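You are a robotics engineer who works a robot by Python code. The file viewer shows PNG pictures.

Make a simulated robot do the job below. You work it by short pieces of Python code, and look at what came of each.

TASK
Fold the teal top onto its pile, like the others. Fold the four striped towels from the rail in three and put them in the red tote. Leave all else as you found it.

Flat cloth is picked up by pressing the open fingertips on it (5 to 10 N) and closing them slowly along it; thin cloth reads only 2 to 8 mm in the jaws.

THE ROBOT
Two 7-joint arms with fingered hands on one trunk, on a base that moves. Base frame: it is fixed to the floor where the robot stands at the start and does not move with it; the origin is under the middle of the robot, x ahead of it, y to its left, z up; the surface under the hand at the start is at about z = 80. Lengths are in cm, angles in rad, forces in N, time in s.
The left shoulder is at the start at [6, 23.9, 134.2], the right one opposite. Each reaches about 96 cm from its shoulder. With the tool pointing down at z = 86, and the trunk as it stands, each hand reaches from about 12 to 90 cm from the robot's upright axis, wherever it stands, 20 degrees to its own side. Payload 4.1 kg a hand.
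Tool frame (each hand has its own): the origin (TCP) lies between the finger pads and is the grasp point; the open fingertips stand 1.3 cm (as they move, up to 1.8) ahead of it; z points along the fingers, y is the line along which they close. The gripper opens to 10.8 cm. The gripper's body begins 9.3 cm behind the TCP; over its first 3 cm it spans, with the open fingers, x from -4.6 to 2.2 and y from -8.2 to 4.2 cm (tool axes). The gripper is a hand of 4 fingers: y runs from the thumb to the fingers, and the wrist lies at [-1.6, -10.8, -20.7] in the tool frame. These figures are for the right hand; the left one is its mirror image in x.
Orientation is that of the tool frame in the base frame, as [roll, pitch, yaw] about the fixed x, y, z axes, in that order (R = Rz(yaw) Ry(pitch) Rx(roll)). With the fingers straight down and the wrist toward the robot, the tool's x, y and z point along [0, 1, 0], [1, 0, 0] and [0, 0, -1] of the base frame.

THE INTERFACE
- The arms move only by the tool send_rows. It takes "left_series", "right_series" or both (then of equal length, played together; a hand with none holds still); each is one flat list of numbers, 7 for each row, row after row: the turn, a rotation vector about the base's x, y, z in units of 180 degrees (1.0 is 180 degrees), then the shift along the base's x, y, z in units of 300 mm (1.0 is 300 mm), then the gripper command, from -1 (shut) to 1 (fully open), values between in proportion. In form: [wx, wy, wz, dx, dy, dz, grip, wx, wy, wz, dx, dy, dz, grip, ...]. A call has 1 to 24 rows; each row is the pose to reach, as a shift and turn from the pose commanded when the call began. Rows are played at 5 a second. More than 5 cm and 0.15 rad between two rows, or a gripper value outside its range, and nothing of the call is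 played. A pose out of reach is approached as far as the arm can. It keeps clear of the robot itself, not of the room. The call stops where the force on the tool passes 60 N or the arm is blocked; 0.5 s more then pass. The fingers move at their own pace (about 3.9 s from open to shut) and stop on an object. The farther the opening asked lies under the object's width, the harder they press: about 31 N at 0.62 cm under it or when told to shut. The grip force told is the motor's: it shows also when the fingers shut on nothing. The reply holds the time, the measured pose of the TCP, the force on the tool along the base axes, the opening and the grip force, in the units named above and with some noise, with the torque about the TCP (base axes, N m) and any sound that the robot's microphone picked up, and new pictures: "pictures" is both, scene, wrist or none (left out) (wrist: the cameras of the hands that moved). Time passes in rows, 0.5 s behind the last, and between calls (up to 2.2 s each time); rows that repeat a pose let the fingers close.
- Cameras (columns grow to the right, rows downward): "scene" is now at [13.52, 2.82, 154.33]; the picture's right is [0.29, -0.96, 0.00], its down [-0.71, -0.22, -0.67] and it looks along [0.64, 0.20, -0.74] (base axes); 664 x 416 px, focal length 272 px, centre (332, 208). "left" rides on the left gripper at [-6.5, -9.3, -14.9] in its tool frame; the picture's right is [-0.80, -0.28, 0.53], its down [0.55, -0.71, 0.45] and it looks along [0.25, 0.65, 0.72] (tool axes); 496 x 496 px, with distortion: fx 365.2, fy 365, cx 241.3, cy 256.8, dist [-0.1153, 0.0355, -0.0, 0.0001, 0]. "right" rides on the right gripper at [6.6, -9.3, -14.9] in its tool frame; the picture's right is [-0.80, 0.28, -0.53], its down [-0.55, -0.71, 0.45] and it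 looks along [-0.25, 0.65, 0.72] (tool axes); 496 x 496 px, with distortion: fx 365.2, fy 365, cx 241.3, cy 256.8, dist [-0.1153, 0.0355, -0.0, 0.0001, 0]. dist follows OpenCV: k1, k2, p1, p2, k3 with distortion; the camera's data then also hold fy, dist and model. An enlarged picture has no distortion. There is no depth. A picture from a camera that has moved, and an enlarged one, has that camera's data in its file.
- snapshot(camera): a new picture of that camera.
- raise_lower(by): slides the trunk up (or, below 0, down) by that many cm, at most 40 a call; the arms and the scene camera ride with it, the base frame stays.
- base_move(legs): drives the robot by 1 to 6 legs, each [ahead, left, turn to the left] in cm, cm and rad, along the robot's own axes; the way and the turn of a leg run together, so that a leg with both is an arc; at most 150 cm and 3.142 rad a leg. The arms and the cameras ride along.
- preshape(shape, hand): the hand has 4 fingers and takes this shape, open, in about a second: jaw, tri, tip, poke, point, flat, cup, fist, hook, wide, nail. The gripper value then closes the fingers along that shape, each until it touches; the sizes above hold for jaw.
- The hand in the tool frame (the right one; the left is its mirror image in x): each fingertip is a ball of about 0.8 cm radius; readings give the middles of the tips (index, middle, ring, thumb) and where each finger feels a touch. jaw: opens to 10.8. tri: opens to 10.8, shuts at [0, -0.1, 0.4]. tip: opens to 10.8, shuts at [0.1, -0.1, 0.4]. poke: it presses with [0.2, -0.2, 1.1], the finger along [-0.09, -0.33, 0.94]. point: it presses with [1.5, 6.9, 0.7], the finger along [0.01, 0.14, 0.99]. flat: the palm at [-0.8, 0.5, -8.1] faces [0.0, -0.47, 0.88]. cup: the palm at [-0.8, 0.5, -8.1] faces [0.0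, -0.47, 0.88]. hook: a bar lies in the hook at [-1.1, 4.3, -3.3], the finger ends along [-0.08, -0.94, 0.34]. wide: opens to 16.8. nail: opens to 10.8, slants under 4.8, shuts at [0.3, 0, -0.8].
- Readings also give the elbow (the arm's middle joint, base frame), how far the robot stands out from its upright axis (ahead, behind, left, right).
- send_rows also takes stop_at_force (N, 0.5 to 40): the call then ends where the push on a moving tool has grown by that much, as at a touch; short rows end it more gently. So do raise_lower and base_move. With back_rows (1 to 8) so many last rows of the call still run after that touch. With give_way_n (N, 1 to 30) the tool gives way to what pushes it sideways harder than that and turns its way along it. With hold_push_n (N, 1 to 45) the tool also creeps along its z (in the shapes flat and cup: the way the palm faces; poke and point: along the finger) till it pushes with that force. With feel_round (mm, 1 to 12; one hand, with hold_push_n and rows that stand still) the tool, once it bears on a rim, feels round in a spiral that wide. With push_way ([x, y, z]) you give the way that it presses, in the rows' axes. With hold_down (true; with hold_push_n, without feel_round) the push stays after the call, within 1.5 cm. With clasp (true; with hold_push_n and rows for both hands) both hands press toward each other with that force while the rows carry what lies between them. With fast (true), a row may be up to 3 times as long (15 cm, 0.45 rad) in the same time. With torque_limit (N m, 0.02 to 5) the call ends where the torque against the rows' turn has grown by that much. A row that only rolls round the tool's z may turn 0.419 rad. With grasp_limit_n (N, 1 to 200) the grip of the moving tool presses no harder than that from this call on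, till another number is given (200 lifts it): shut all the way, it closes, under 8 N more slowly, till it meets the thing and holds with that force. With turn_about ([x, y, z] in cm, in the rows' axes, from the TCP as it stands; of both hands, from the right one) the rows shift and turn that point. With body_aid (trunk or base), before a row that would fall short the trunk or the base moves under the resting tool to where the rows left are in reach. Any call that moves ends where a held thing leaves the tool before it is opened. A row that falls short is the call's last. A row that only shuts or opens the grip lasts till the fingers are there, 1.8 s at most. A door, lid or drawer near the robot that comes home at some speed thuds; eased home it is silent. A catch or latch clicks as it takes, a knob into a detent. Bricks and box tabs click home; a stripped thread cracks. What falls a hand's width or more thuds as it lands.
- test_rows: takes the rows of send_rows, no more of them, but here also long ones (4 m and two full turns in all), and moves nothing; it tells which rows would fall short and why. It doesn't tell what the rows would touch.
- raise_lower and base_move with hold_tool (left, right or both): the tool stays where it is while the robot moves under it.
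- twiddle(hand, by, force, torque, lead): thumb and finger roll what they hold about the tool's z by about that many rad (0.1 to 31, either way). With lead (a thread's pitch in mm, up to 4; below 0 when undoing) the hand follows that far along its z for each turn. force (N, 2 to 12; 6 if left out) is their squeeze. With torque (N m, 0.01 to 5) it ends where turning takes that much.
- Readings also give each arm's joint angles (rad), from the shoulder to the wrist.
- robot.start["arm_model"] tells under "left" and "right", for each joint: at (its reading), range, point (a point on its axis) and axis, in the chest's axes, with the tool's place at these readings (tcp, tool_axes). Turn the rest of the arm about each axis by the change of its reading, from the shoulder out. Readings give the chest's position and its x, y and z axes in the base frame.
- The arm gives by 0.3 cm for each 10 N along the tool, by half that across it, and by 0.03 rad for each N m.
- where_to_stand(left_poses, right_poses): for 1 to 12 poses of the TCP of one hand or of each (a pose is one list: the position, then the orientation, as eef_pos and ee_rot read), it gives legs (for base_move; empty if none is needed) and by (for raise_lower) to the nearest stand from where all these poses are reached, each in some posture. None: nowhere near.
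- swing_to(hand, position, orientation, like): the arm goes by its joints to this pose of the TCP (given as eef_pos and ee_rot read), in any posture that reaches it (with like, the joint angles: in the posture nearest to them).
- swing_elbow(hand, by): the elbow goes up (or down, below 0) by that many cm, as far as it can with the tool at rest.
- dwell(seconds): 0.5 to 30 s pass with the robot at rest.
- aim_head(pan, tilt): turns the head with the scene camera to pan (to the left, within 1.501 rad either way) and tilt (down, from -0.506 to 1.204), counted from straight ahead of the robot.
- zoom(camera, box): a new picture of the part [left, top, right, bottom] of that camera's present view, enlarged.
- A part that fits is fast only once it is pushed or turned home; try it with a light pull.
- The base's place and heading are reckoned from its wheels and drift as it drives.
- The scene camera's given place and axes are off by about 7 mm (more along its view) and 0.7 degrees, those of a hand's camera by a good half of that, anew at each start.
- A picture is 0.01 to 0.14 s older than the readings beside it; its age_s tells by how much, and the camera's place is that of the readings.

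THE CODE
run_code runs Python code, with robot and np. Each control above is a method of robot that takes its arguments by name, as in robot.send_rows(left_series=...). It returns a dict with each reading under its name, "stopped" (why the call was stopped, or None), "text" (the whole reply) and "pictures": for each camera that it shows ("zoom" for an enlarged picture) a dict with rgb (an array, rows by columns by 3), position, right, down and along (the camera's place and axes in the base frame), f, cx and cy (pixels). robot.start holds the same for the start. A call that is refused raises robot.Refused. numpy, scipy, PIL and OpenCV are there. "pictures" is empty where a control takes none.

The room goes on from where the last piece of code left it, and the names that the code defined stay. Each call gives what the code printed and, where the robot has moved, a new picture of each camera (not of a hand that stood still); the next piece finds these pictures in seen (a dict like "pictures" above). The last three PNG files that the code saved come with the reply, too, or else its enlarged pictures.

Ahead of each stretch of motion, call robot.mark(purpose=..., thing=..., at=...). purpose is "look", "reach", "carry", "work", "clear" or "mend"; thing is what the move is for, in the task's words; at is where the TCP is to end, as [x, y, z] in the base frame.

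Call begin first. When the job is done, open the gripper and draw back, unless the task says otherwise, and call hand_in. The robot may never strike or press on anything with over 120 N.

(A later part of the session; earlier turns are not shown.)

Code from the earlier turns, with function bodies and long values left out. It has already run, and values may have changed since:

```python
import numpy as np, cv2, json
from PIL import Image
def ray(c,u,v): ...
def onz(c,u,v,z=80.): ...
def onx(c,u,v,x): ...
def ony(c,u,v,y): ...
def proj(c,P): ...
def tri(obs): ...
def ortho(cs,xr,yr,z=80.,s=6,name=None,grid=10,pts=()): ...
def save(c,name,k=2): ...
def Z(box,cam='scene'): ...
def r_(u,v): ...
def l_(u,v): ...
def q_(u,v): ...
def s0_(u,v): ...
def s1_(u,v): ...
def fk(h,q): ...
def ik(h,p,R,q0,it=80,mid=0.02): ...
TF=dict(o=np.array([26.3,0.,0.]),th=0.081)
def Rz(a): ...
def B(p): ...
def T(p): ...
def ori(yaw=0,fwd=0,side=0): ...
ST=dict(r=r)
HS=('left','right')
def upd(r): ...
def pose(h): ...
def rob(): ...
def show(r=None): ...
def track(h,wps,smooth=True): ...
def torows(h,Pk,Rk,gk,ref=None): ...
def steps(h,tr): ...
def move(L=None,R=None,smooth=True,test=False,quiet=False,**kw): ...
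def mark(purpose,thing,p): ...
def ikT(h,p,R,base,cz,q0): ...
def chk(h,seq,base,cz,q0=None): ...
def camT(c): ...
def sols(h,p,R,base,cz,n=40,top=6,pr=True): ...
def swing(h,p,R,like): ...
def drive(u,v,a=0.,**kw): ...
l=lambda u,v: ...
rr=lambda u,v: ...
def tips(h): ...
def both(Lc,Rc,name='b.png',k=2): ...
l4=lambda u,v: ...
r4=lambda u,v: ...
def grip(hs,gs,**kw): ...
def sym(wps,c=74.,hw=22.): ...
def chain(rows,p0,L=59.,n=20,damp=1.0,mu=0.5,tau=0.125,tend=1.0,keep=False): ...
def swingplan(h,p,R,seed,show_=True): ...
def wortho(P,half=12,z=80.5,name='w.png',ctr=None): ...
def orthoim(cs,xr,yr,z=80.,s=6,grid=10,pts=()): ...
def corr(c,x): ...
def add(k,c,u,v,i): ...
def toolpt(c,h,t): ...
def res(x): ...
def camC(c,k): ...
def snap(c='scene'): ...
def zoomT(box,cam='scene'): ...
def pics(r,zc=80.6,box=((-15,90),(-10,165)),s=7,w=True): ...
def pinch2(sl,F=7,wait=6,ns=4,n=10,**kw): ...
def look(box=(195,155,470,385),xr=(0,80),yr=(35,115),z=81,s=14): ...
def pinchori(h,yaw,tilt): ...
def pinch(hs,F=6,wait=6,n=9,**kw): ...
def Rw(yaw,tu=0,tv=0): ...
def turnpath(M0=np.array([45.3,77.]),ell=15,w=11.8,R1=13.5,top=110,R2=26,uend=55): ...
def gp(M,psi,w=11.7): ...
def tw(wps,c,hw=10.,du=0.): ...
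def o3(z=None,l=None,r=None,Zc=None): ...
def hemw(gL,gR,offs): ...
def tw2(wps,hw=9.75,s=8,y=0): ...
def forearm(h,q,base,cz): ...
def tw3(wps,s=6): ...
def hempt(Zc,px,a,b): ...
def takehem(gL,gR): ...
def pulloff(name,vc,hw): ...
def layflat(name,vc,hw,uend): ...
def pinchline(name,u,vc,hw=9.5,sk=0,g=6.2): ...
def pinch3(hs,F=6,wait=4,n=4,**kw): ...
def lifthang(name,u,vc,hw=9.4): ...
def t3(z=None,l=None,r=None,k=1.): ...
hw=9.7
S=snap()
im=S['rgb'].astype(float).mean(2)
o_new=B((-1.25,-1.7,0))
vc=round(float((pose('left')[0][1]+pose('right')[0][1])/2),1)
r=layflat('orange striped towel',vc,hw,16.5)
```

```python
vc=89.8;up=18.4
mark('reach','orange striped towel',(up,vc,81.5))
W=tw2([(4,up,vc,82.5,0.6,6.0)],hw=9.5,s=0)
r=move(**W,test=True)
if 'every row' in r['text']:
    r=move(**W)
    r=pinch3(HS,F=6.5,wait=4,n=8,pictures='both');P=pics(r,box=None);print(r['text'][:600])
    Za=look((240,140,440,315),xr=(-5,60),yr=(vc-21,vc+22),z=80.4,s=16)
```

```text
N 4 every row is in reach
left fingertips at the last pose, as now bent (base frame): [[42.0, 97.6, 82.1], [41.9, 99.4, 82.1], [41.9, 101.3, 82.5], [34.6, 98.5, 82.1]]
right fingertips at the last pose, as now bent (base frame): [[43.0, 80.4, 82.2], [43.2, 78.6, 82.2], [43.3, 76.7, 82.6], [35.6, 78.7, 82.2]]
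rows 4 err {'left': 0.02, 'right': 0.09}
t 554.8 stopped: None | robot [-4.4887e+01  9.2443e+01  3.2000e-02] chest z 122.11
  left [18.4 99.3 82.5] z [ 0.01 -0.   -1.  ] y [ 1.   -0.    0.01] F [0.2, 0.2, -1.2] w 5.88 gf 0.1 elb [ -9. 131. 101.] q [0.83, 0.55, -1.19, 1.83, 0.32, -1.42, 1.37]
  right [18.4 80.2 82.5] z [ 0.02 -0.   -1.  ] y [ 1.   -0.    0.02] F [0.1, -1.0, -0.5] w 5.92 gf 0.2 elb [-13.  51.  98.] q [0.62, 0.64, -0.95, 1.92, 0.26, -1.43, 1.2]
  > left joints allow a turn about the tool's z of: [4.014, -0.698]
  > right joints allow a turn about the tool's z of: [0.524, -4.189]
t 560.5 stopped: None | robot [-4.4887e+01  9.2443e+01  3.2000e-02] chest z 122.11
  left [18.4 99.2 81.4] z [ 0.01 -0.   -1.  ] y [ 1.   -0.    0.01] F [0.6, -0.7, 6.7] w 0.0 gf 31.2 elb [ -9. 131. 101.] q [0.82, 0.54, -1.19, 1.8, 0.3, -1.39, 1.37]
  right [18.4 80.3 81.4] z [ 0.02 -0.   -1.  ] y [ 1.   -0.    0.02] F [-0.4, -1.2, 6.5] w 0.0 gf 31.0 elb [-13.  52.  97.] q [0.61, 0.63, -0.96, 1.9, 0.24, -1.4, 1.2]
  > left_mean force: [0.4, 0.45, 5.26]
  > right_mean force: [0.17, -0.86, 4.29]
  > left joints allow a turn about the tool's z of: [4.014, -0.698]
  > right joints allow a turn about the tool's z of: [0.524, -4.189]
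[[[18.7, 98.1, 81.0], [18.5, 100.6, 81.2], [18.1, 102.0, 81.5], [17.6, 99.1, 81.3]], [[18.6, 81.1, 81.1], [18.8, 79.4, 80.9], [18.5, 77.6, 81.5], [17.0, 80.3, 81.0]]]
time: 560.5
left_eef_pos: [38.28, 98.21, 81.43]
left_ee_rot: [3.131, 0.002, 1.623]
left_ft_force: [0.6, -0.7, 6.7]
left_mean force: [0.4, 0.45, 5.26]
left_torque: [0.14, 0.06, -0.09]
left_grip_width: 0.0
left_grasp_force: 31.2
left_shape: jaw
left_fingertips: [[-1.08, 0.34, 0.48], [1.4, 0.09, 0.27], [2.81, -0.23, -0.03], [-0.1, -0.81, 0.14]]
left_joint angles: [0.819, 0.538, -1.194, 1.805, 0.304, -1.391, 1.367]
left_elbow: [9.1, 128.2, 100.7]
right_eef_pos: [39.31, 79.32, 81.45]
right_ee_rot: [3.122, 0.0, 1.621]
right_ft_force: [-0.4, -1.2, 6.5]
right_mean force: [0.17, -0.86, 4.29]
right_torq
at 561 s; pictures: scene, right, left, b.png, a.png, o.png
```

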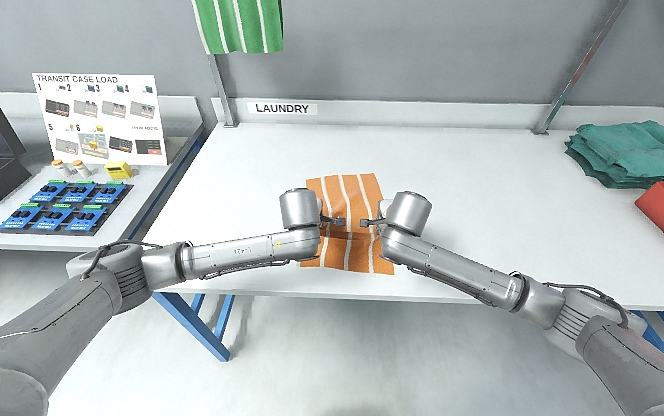

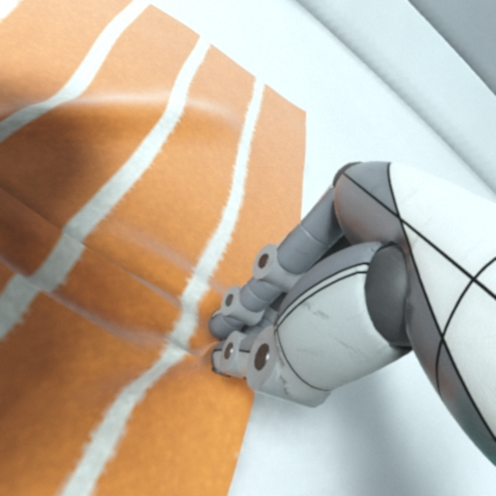

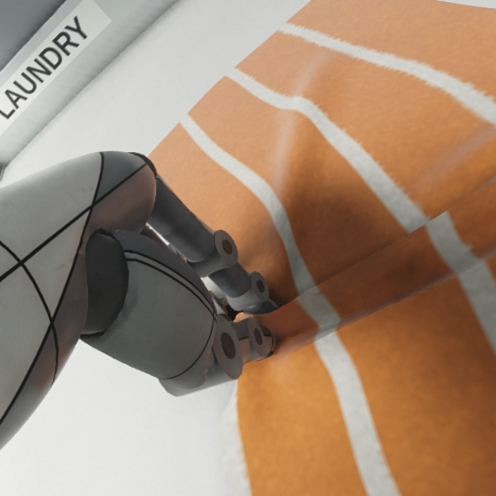

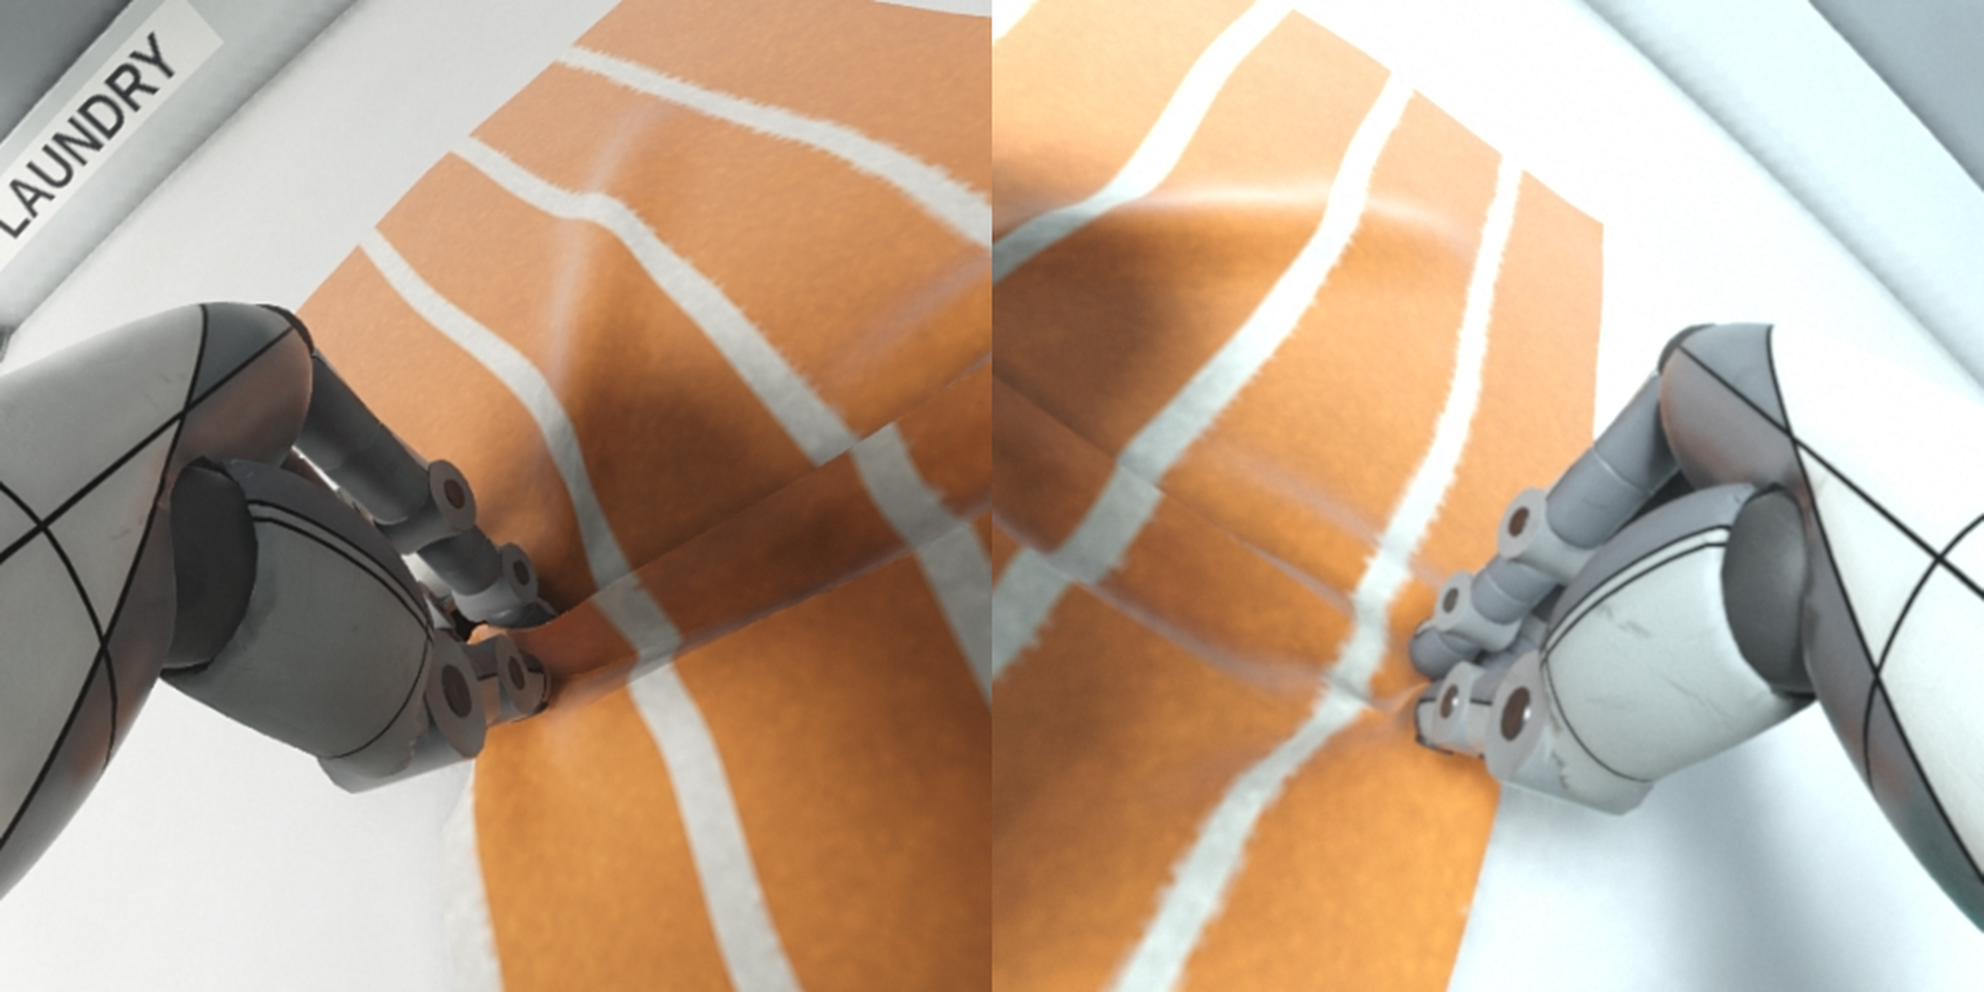

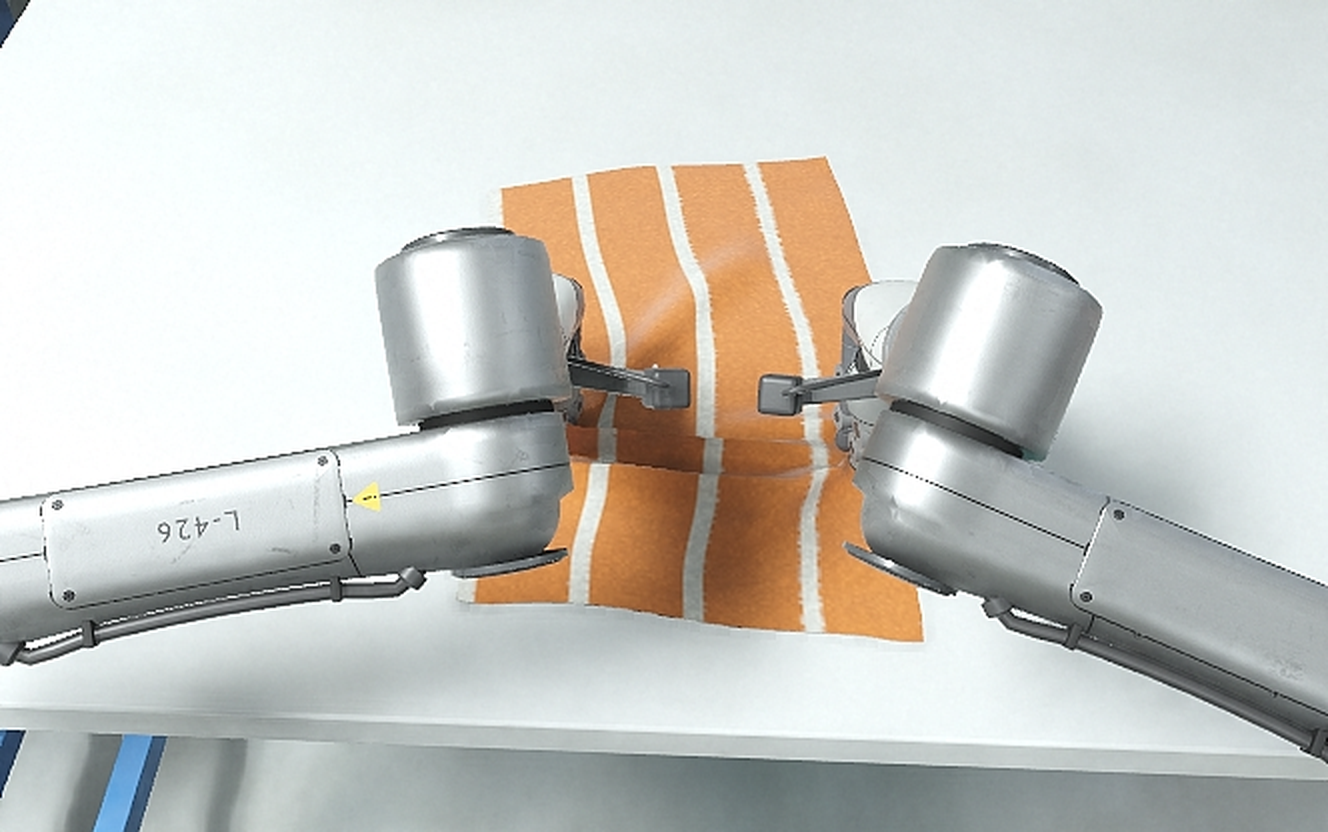

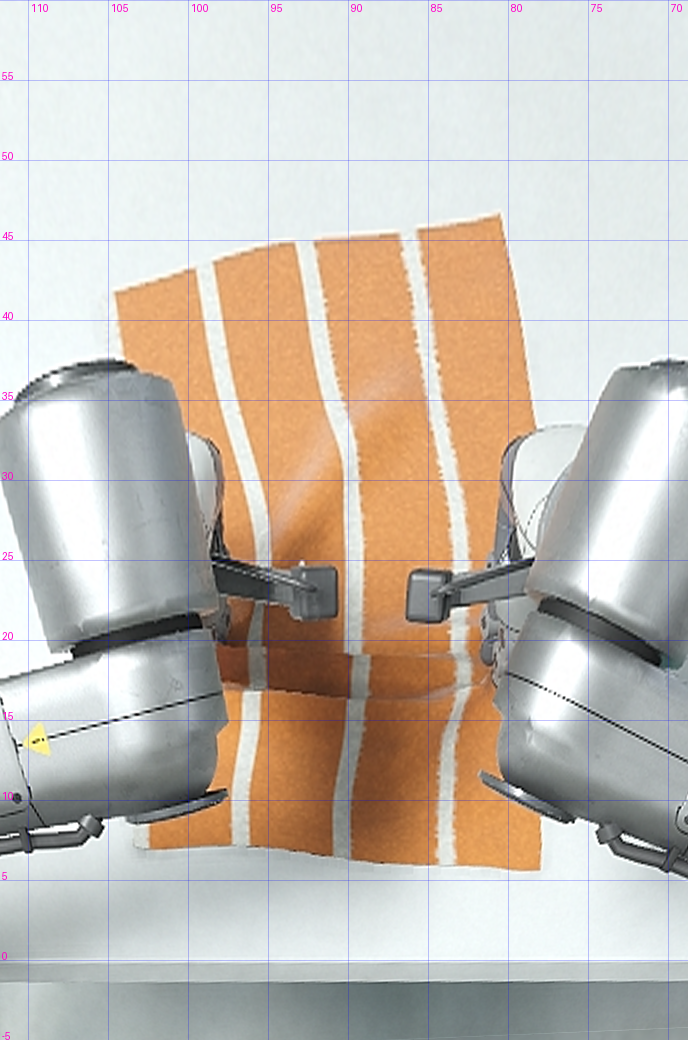

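```python
A=zoomT((150,270,290,410),'right');Bq=zoomT((190,260,330,400),'left')
Image.fromarray(np.hstack([cv2.resize(Bq['rgb'],(900,900),interpolation=cv2.INTER_CUBIC),cv2.resize(A['rgb'],(900,900),interpolation=cv2.INTER_CUBIC)])).save('b.png')
print({k:v for k,v in ST['r'].items() if 'touch' in k or 'finger' in k})
```

```text
{'left_fingertips': [[-1.08, 0.34, 0.48], [1.4, 0.09, 0.27], [2.81, -0.23, -0.03], [-0.1, -0.81, 0.14]], 'right_fingertips': [[0.83, 0.23, 0.38], [-0.88, 0.36, 0.51], [-2.61, 0.11, -0.09], [0.01, -1.42, 0.39]], 'right_touch': [[0.25, 1.42, 1.26], None, None, None], 'left_touch': [None, None, None, [-0.2, -2.53, 1.39]]}
at 561 s; pictures: b.png
```

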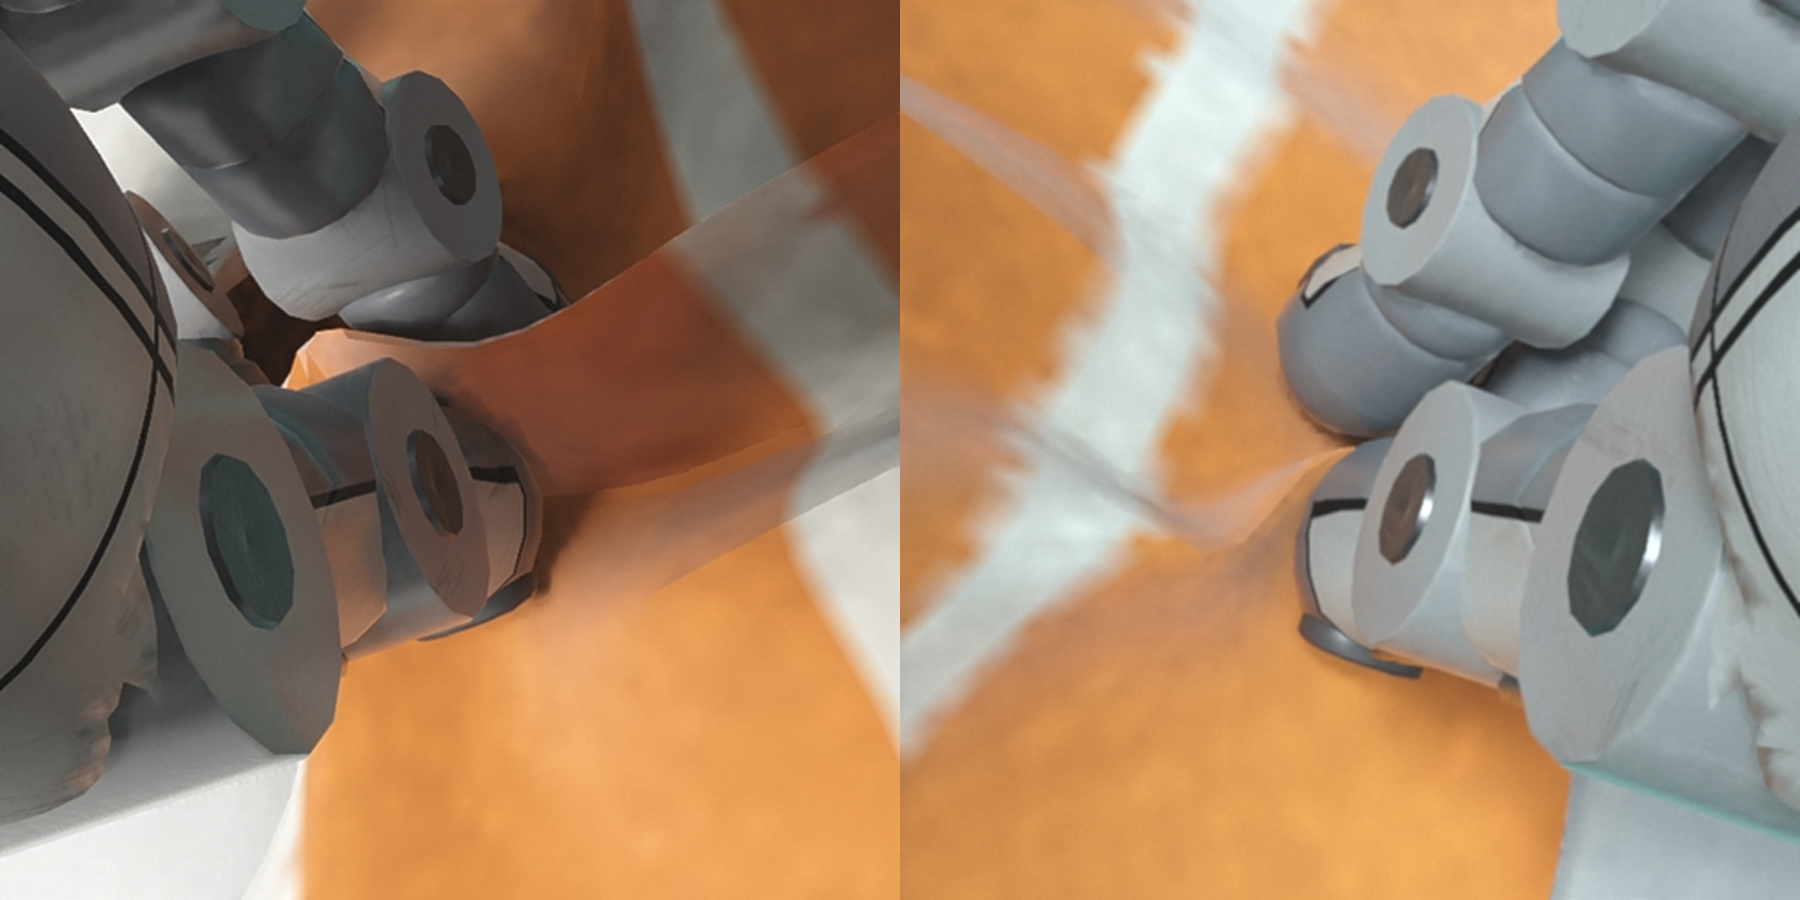

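```python
mark('mend','orange striped towel',(18.3,80.6,81.4))
r=move(R=[(2,(18.4,80.3,81.9),ori(0,0.8,0),1.4),(3,(18.3,80.5,83.0),ori(0,0.8,0),3.4),(4,(18.3,80.6,82.4),ori(0,0.8,0),5.2),(1,None,None,5.2)],pictures='wrist')
Rq=camC(r['pictures']['right'],'right');save(Rq,'b.png',2);print(tips('right').round(1))
Za=look((240,140,440,315),xr=(-5,60),yr=(vc-21,vc+22),z=80.4,s=16)
```

```text
rows 10 err {'right': 0.46}
t 564.0 stopped: None | robot [-4.4887e+01  9.2443e+01  3.2000e-02] chest z 122.11
  left [18.4 99.2 81.4] z [ 0.01 -0.   -1.  ] y [ 1.   -0.    0.01] F [0.2, -0.2, 5.1] w 0.0 gf 30.5 elb [ -9. 131. 101.] q [0.82, 0.54, -1.19, 1.81, 0.3, -1.4, 1.37]
  right [18.3 80.6 81.9] z [ 0.01 -0.   -1.  ] y [ 1.   -0.    0.01] F [0.8, 0.3, 0.0] w 4.96 gf 0.1 elb [-13.  52.  98.] q [0.62, 0.62, -0.95, 1.91, 0.25, -1.43, 1.19]
  > right joints allow a turn about the tool's z of: [0.524, -4.189]
[[21.6 81.4 81.6]
 [21.6 79.6 81.5]
 [21.7 77.7 81.9]
 [14.9 80.3 81.6]]
at 564 s; pictures: scene, right, b.png, a.png, o.png
```

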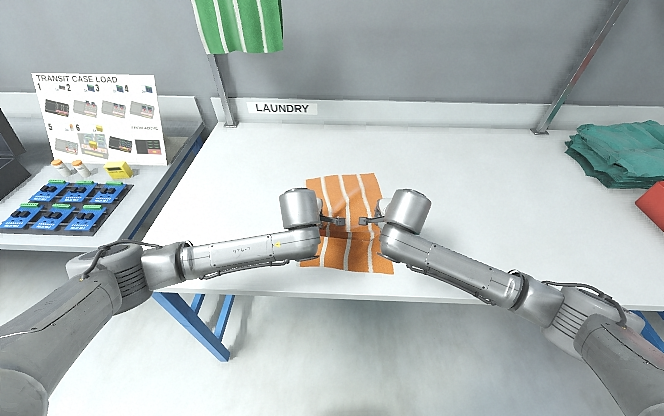

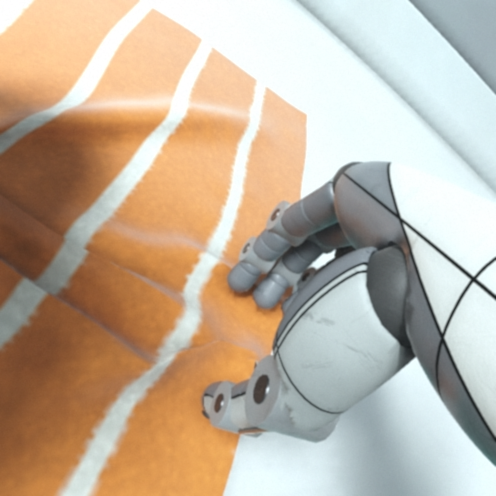

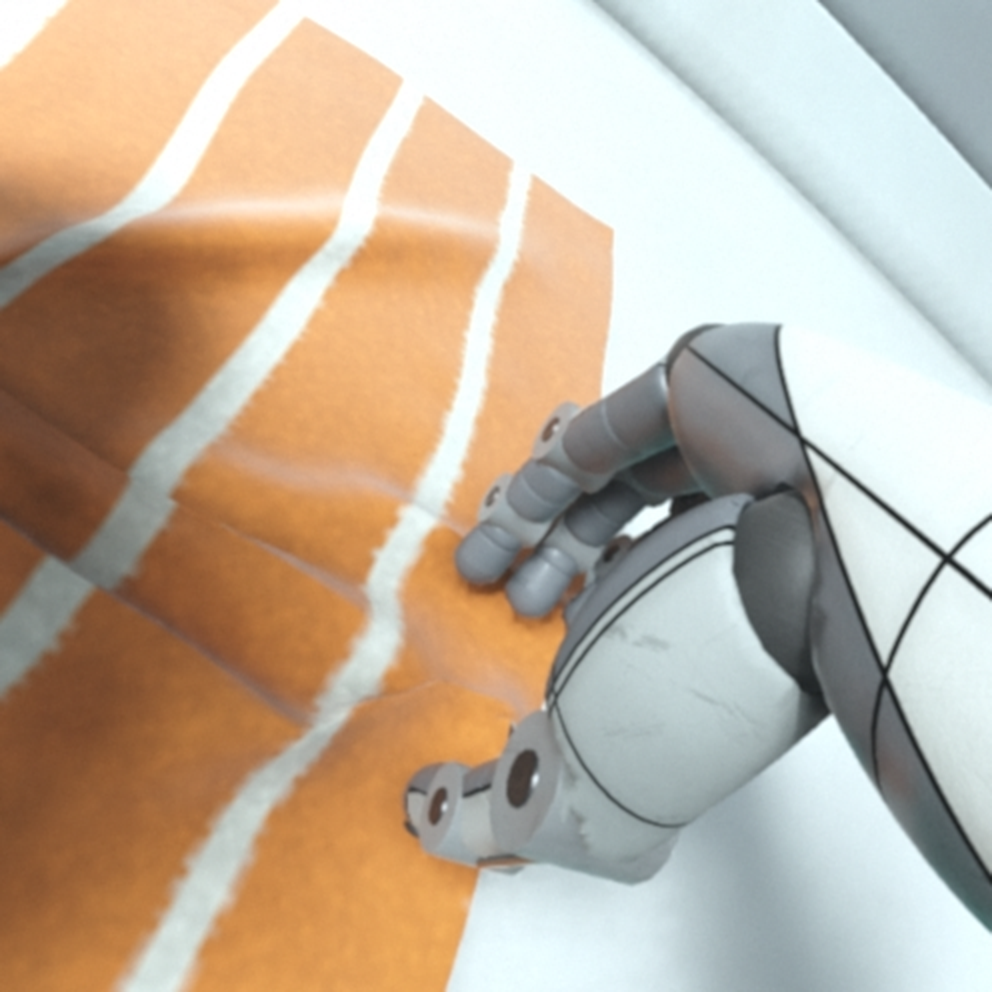

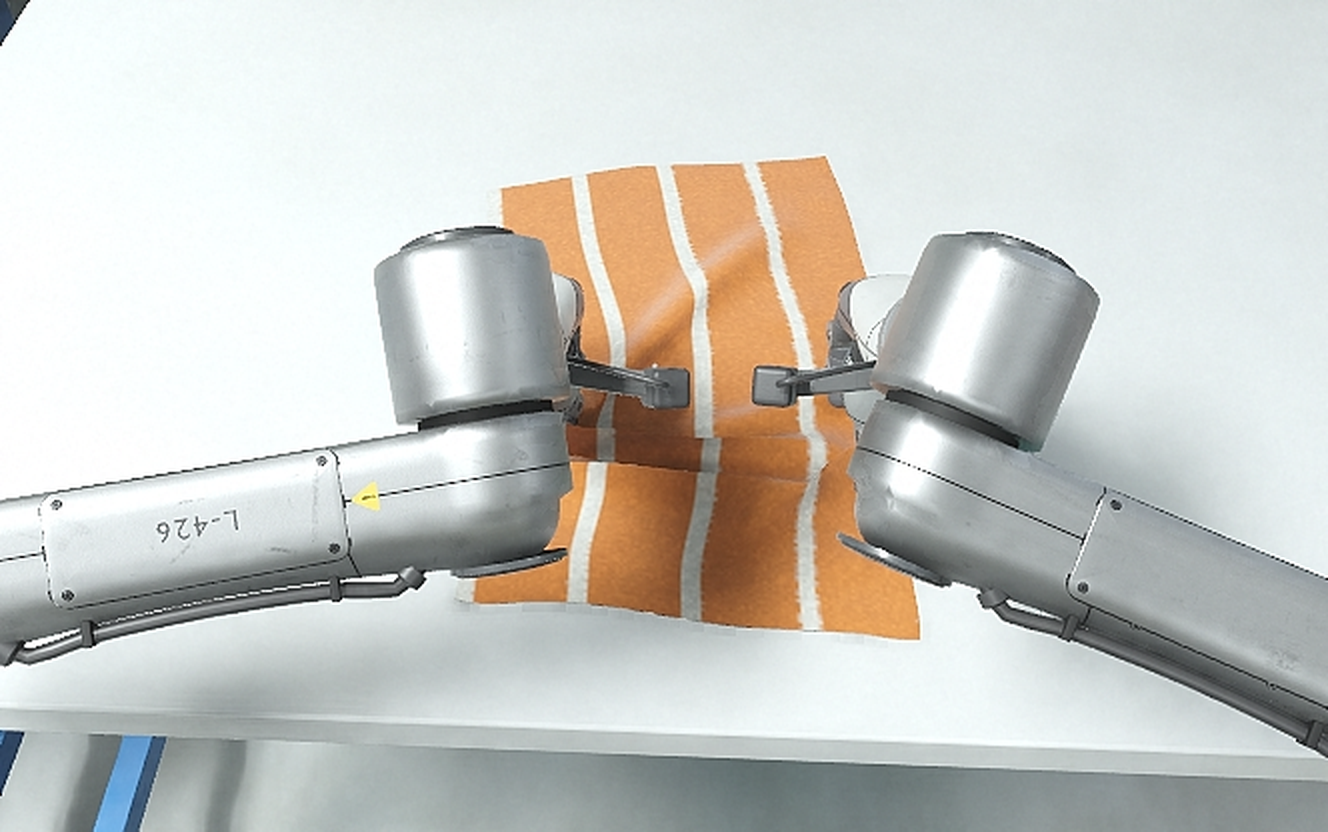

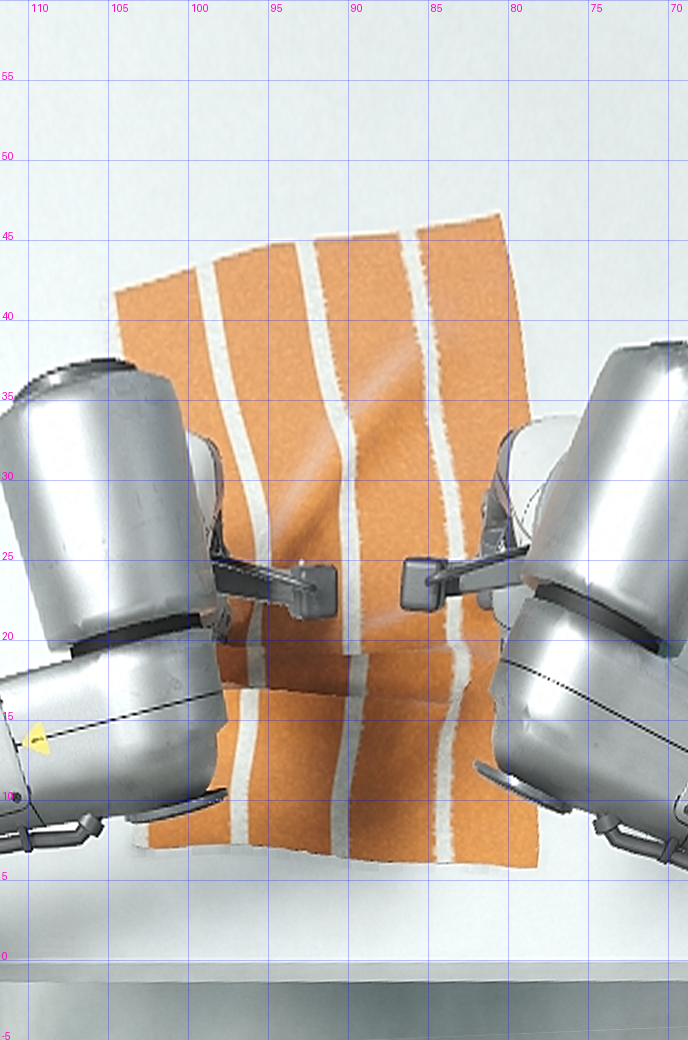

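```python
r=pinch3(['right'],F=7,wait=3,n=7,pictures='wrist')
A=zoomT((130,250,310,430),'right');Bq=zoomT((170,240,350,420),'left')
Image.fromarray(np.hstack([cv2.resize(Bq['rgb'],(900,900),interpolation=cv2.INTER_CUBIC),cv2.resize(A['rgb'],(900,900),interpolation=cv2.INTER_CUBIC)])).save('b.png')
Za=look((240,140,440,315),xr=(-5,60),yr=(vc-21,vc+22),z=80.4,s=16)
```

```text
t 568.7 stopped: None | robot [-4.4897e+01  9.2444e+01  3.2000e-02] chest z 122.11
  left [18.4 99.2 81.4] z [ 0.01 -0.   -1.  ] y [ 1.   -0.    0.01] F [0.8, -0.5, 4.6] w 0.0 gf 31.4 elb [ -9. 131. 101.] q [0.82, 0.54, -1.19, 1.8, 0.3, -1.39, 1.37]
  right [18.3 80.6 81.3] z [ 0.01  0.   -1.  ] y [ 1.   -0.    0.01] F [-0.6, -1.2, 7.2] w 0.0 gf 30.8 elb [-13.  52.  97.] q [0.61, 0.62, -0.96, 1.89, 0.24, -1.41, 1.19]
  > left_mean force: [0.59, -0.41, 4.72]
  > right_mean force: [-0.07, -0.69, 5.92]
  > right joints allow a turn about the tool's z of: [0.524, -4.189]
[[[18.8, 81.7, 80.8], [18.6, 79.4, 81.0], [18.1, 77.9, 81.3], [17.5, 80.8, 81.0]]]
at 569 s; pictures: scene, right, b.png, a.png, o.png
```

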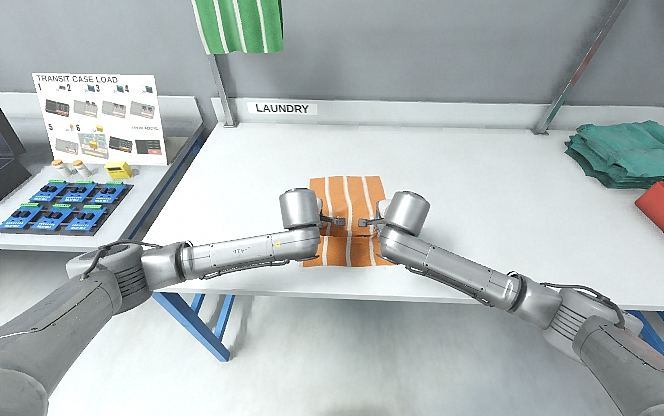

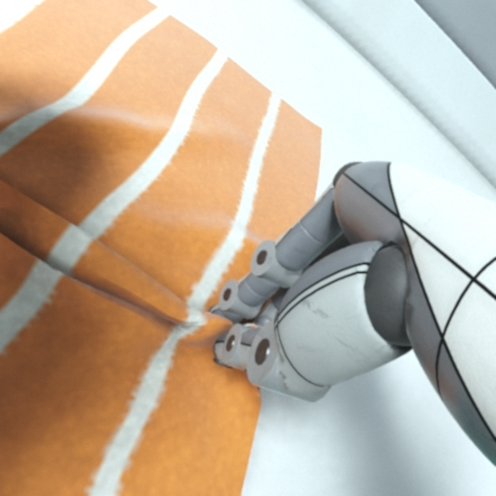

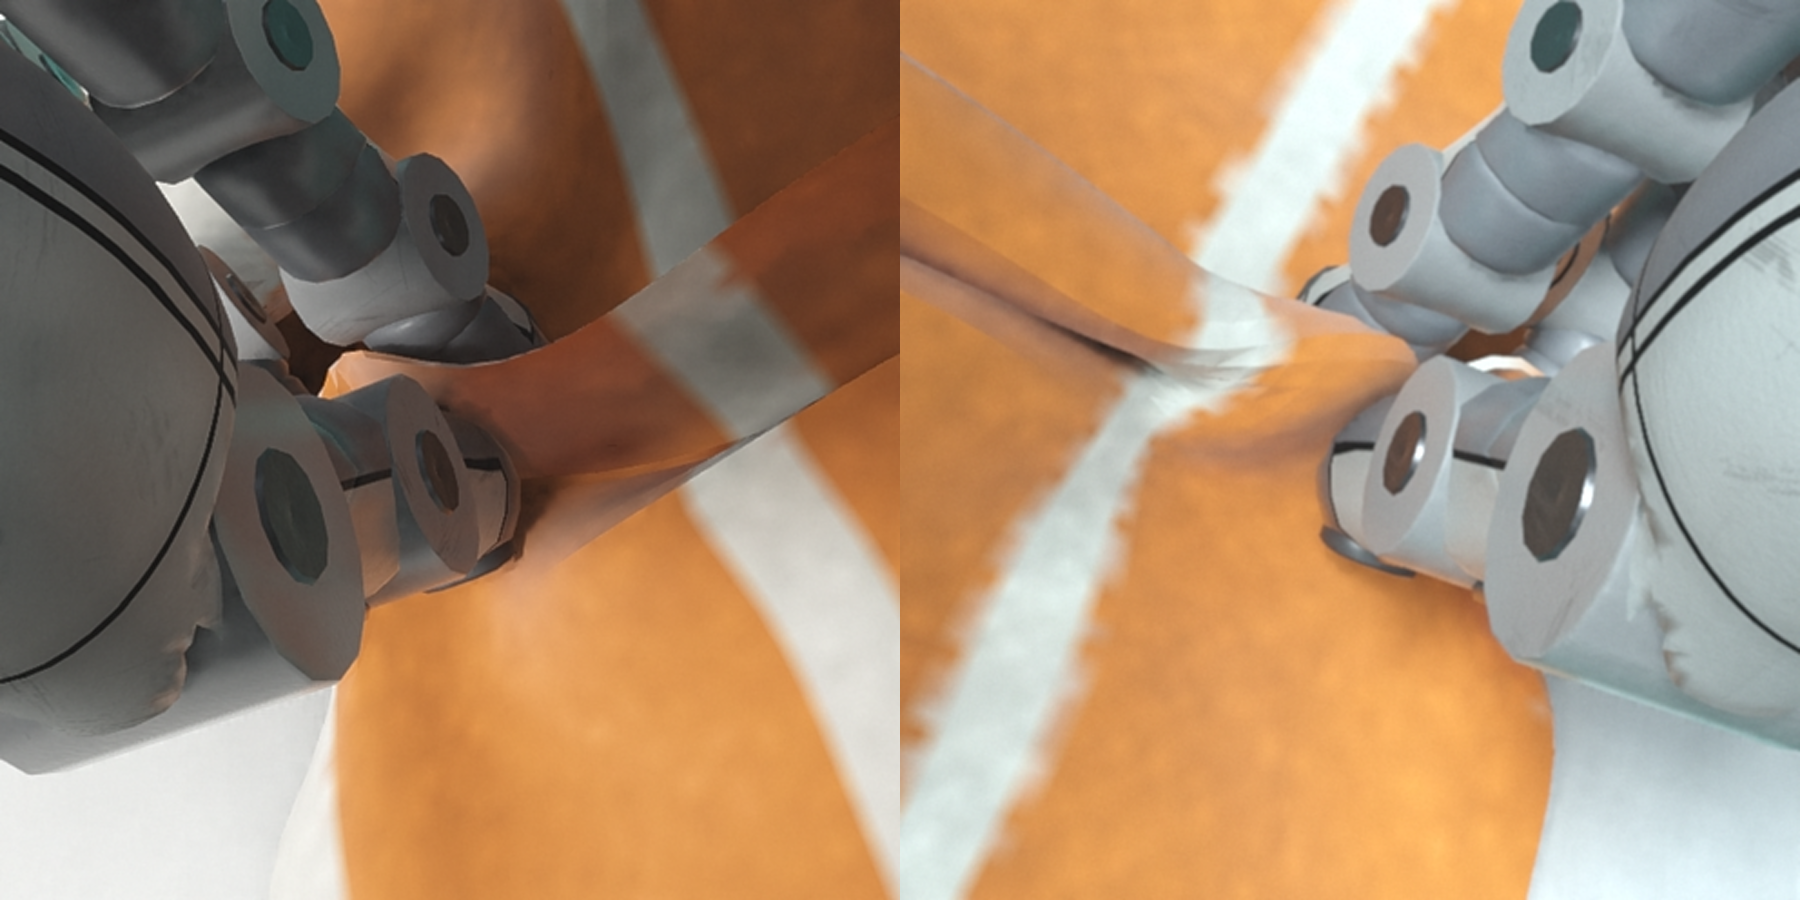

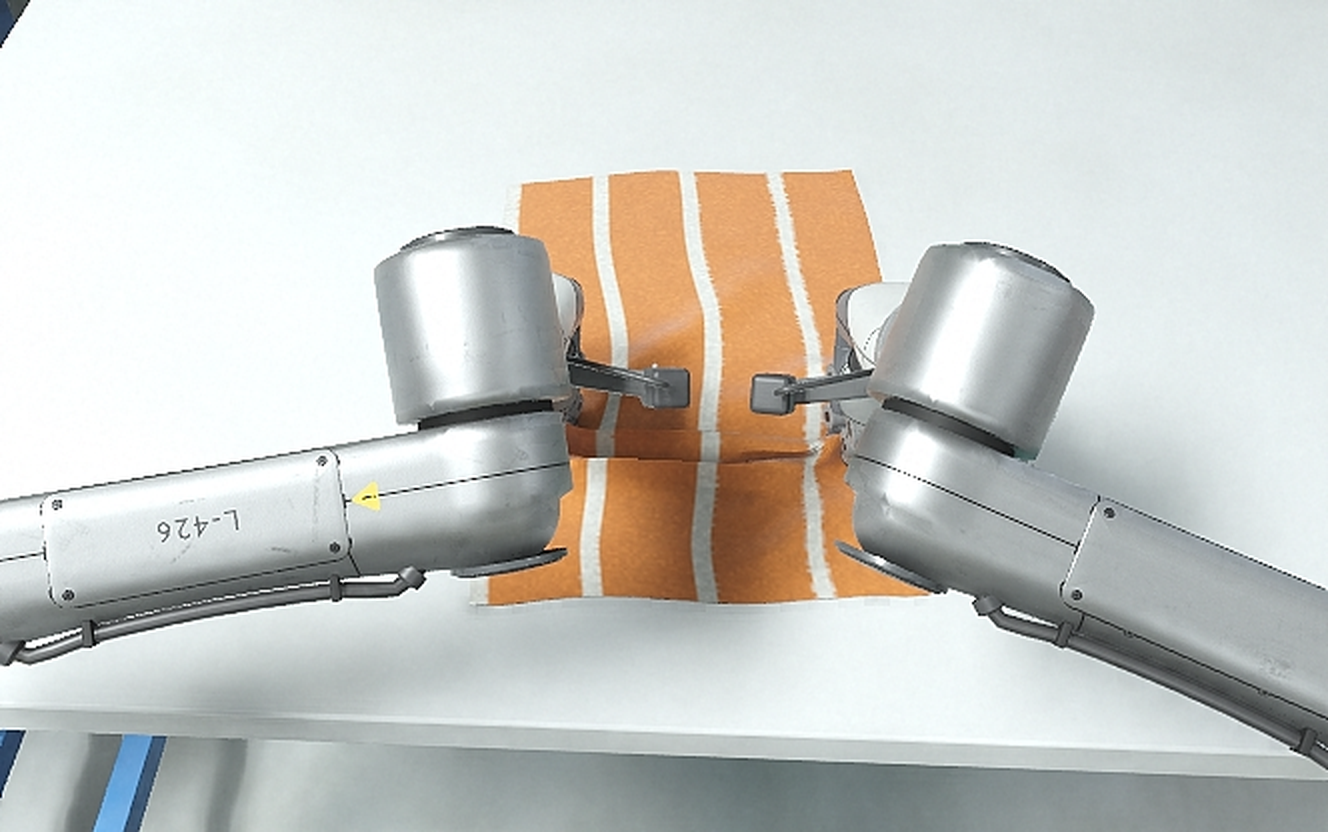

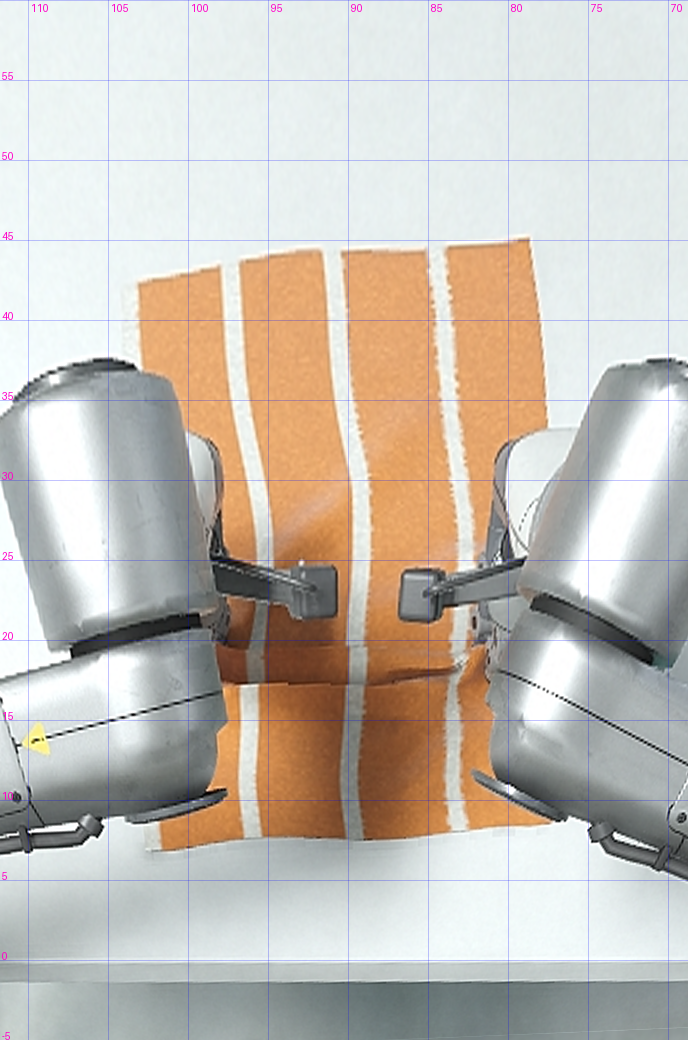

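```python
vc=89.9
r=lifthang('orange striped towel',18.4,vc,hw=9.3)
if r:
    P=pics(r,box=None);Zq=zoomT((250,20,450,260));save(Zq,'a.png');Lc,Rc=P['left'],P['right']
```

```text
N 15 every row is in reach
left fingertips at the last pose, as now bent (base frame): [[41.5, 97.4, 121.6], [41.3, 99.9, 121.5], [40.8, 101.3, 121.3], [40.5, 98.3, 120.9]]
right fingertips at the last pose, as now bent (base frame): [[42.4, 81.0, 121.7], [42.5, 78.7, 121.5], [42.1, 77.1, 121.3], [41.6, 79.9, 120.8]]
rows 15 err {'left': 0.31, 'right': 0.35}
t 572.2 stopped: None | robot [-4.4887e+01  9.2443e+01  3.2000e-02] chest z 122.04
  left [ 21.   99.3 121.7] z [ 0.76 -0.1  -0.64] y [0.64 0.   0.77] F [-2.1, 2.7, -4.6] w 0.0 gf 31.0 elb [ -4. 134. 113.] q [1.11, 0.7, -1.0, 2.22, -0.12, -1.55, 1.39]
  right [ 21.   80.5 121.6] z [ 0.76  0.1  -0.64] y [0.65 0.   0.76] F [1.5, 0.1, -0.2] w 0.0 gf 30.9 elb [ -6.  49. 108.] q [0.88, 0.77, -0.74, 2.32, -0.1, -1.49, 1.2]
  > left joints allow a turn about the tool's z of: [1.745, -0.698]
  > right joints allow a turn about the tool's z of: [0.698, -5.585]
at 573 s; pictures: scene, right, left, b.png, a.png
```

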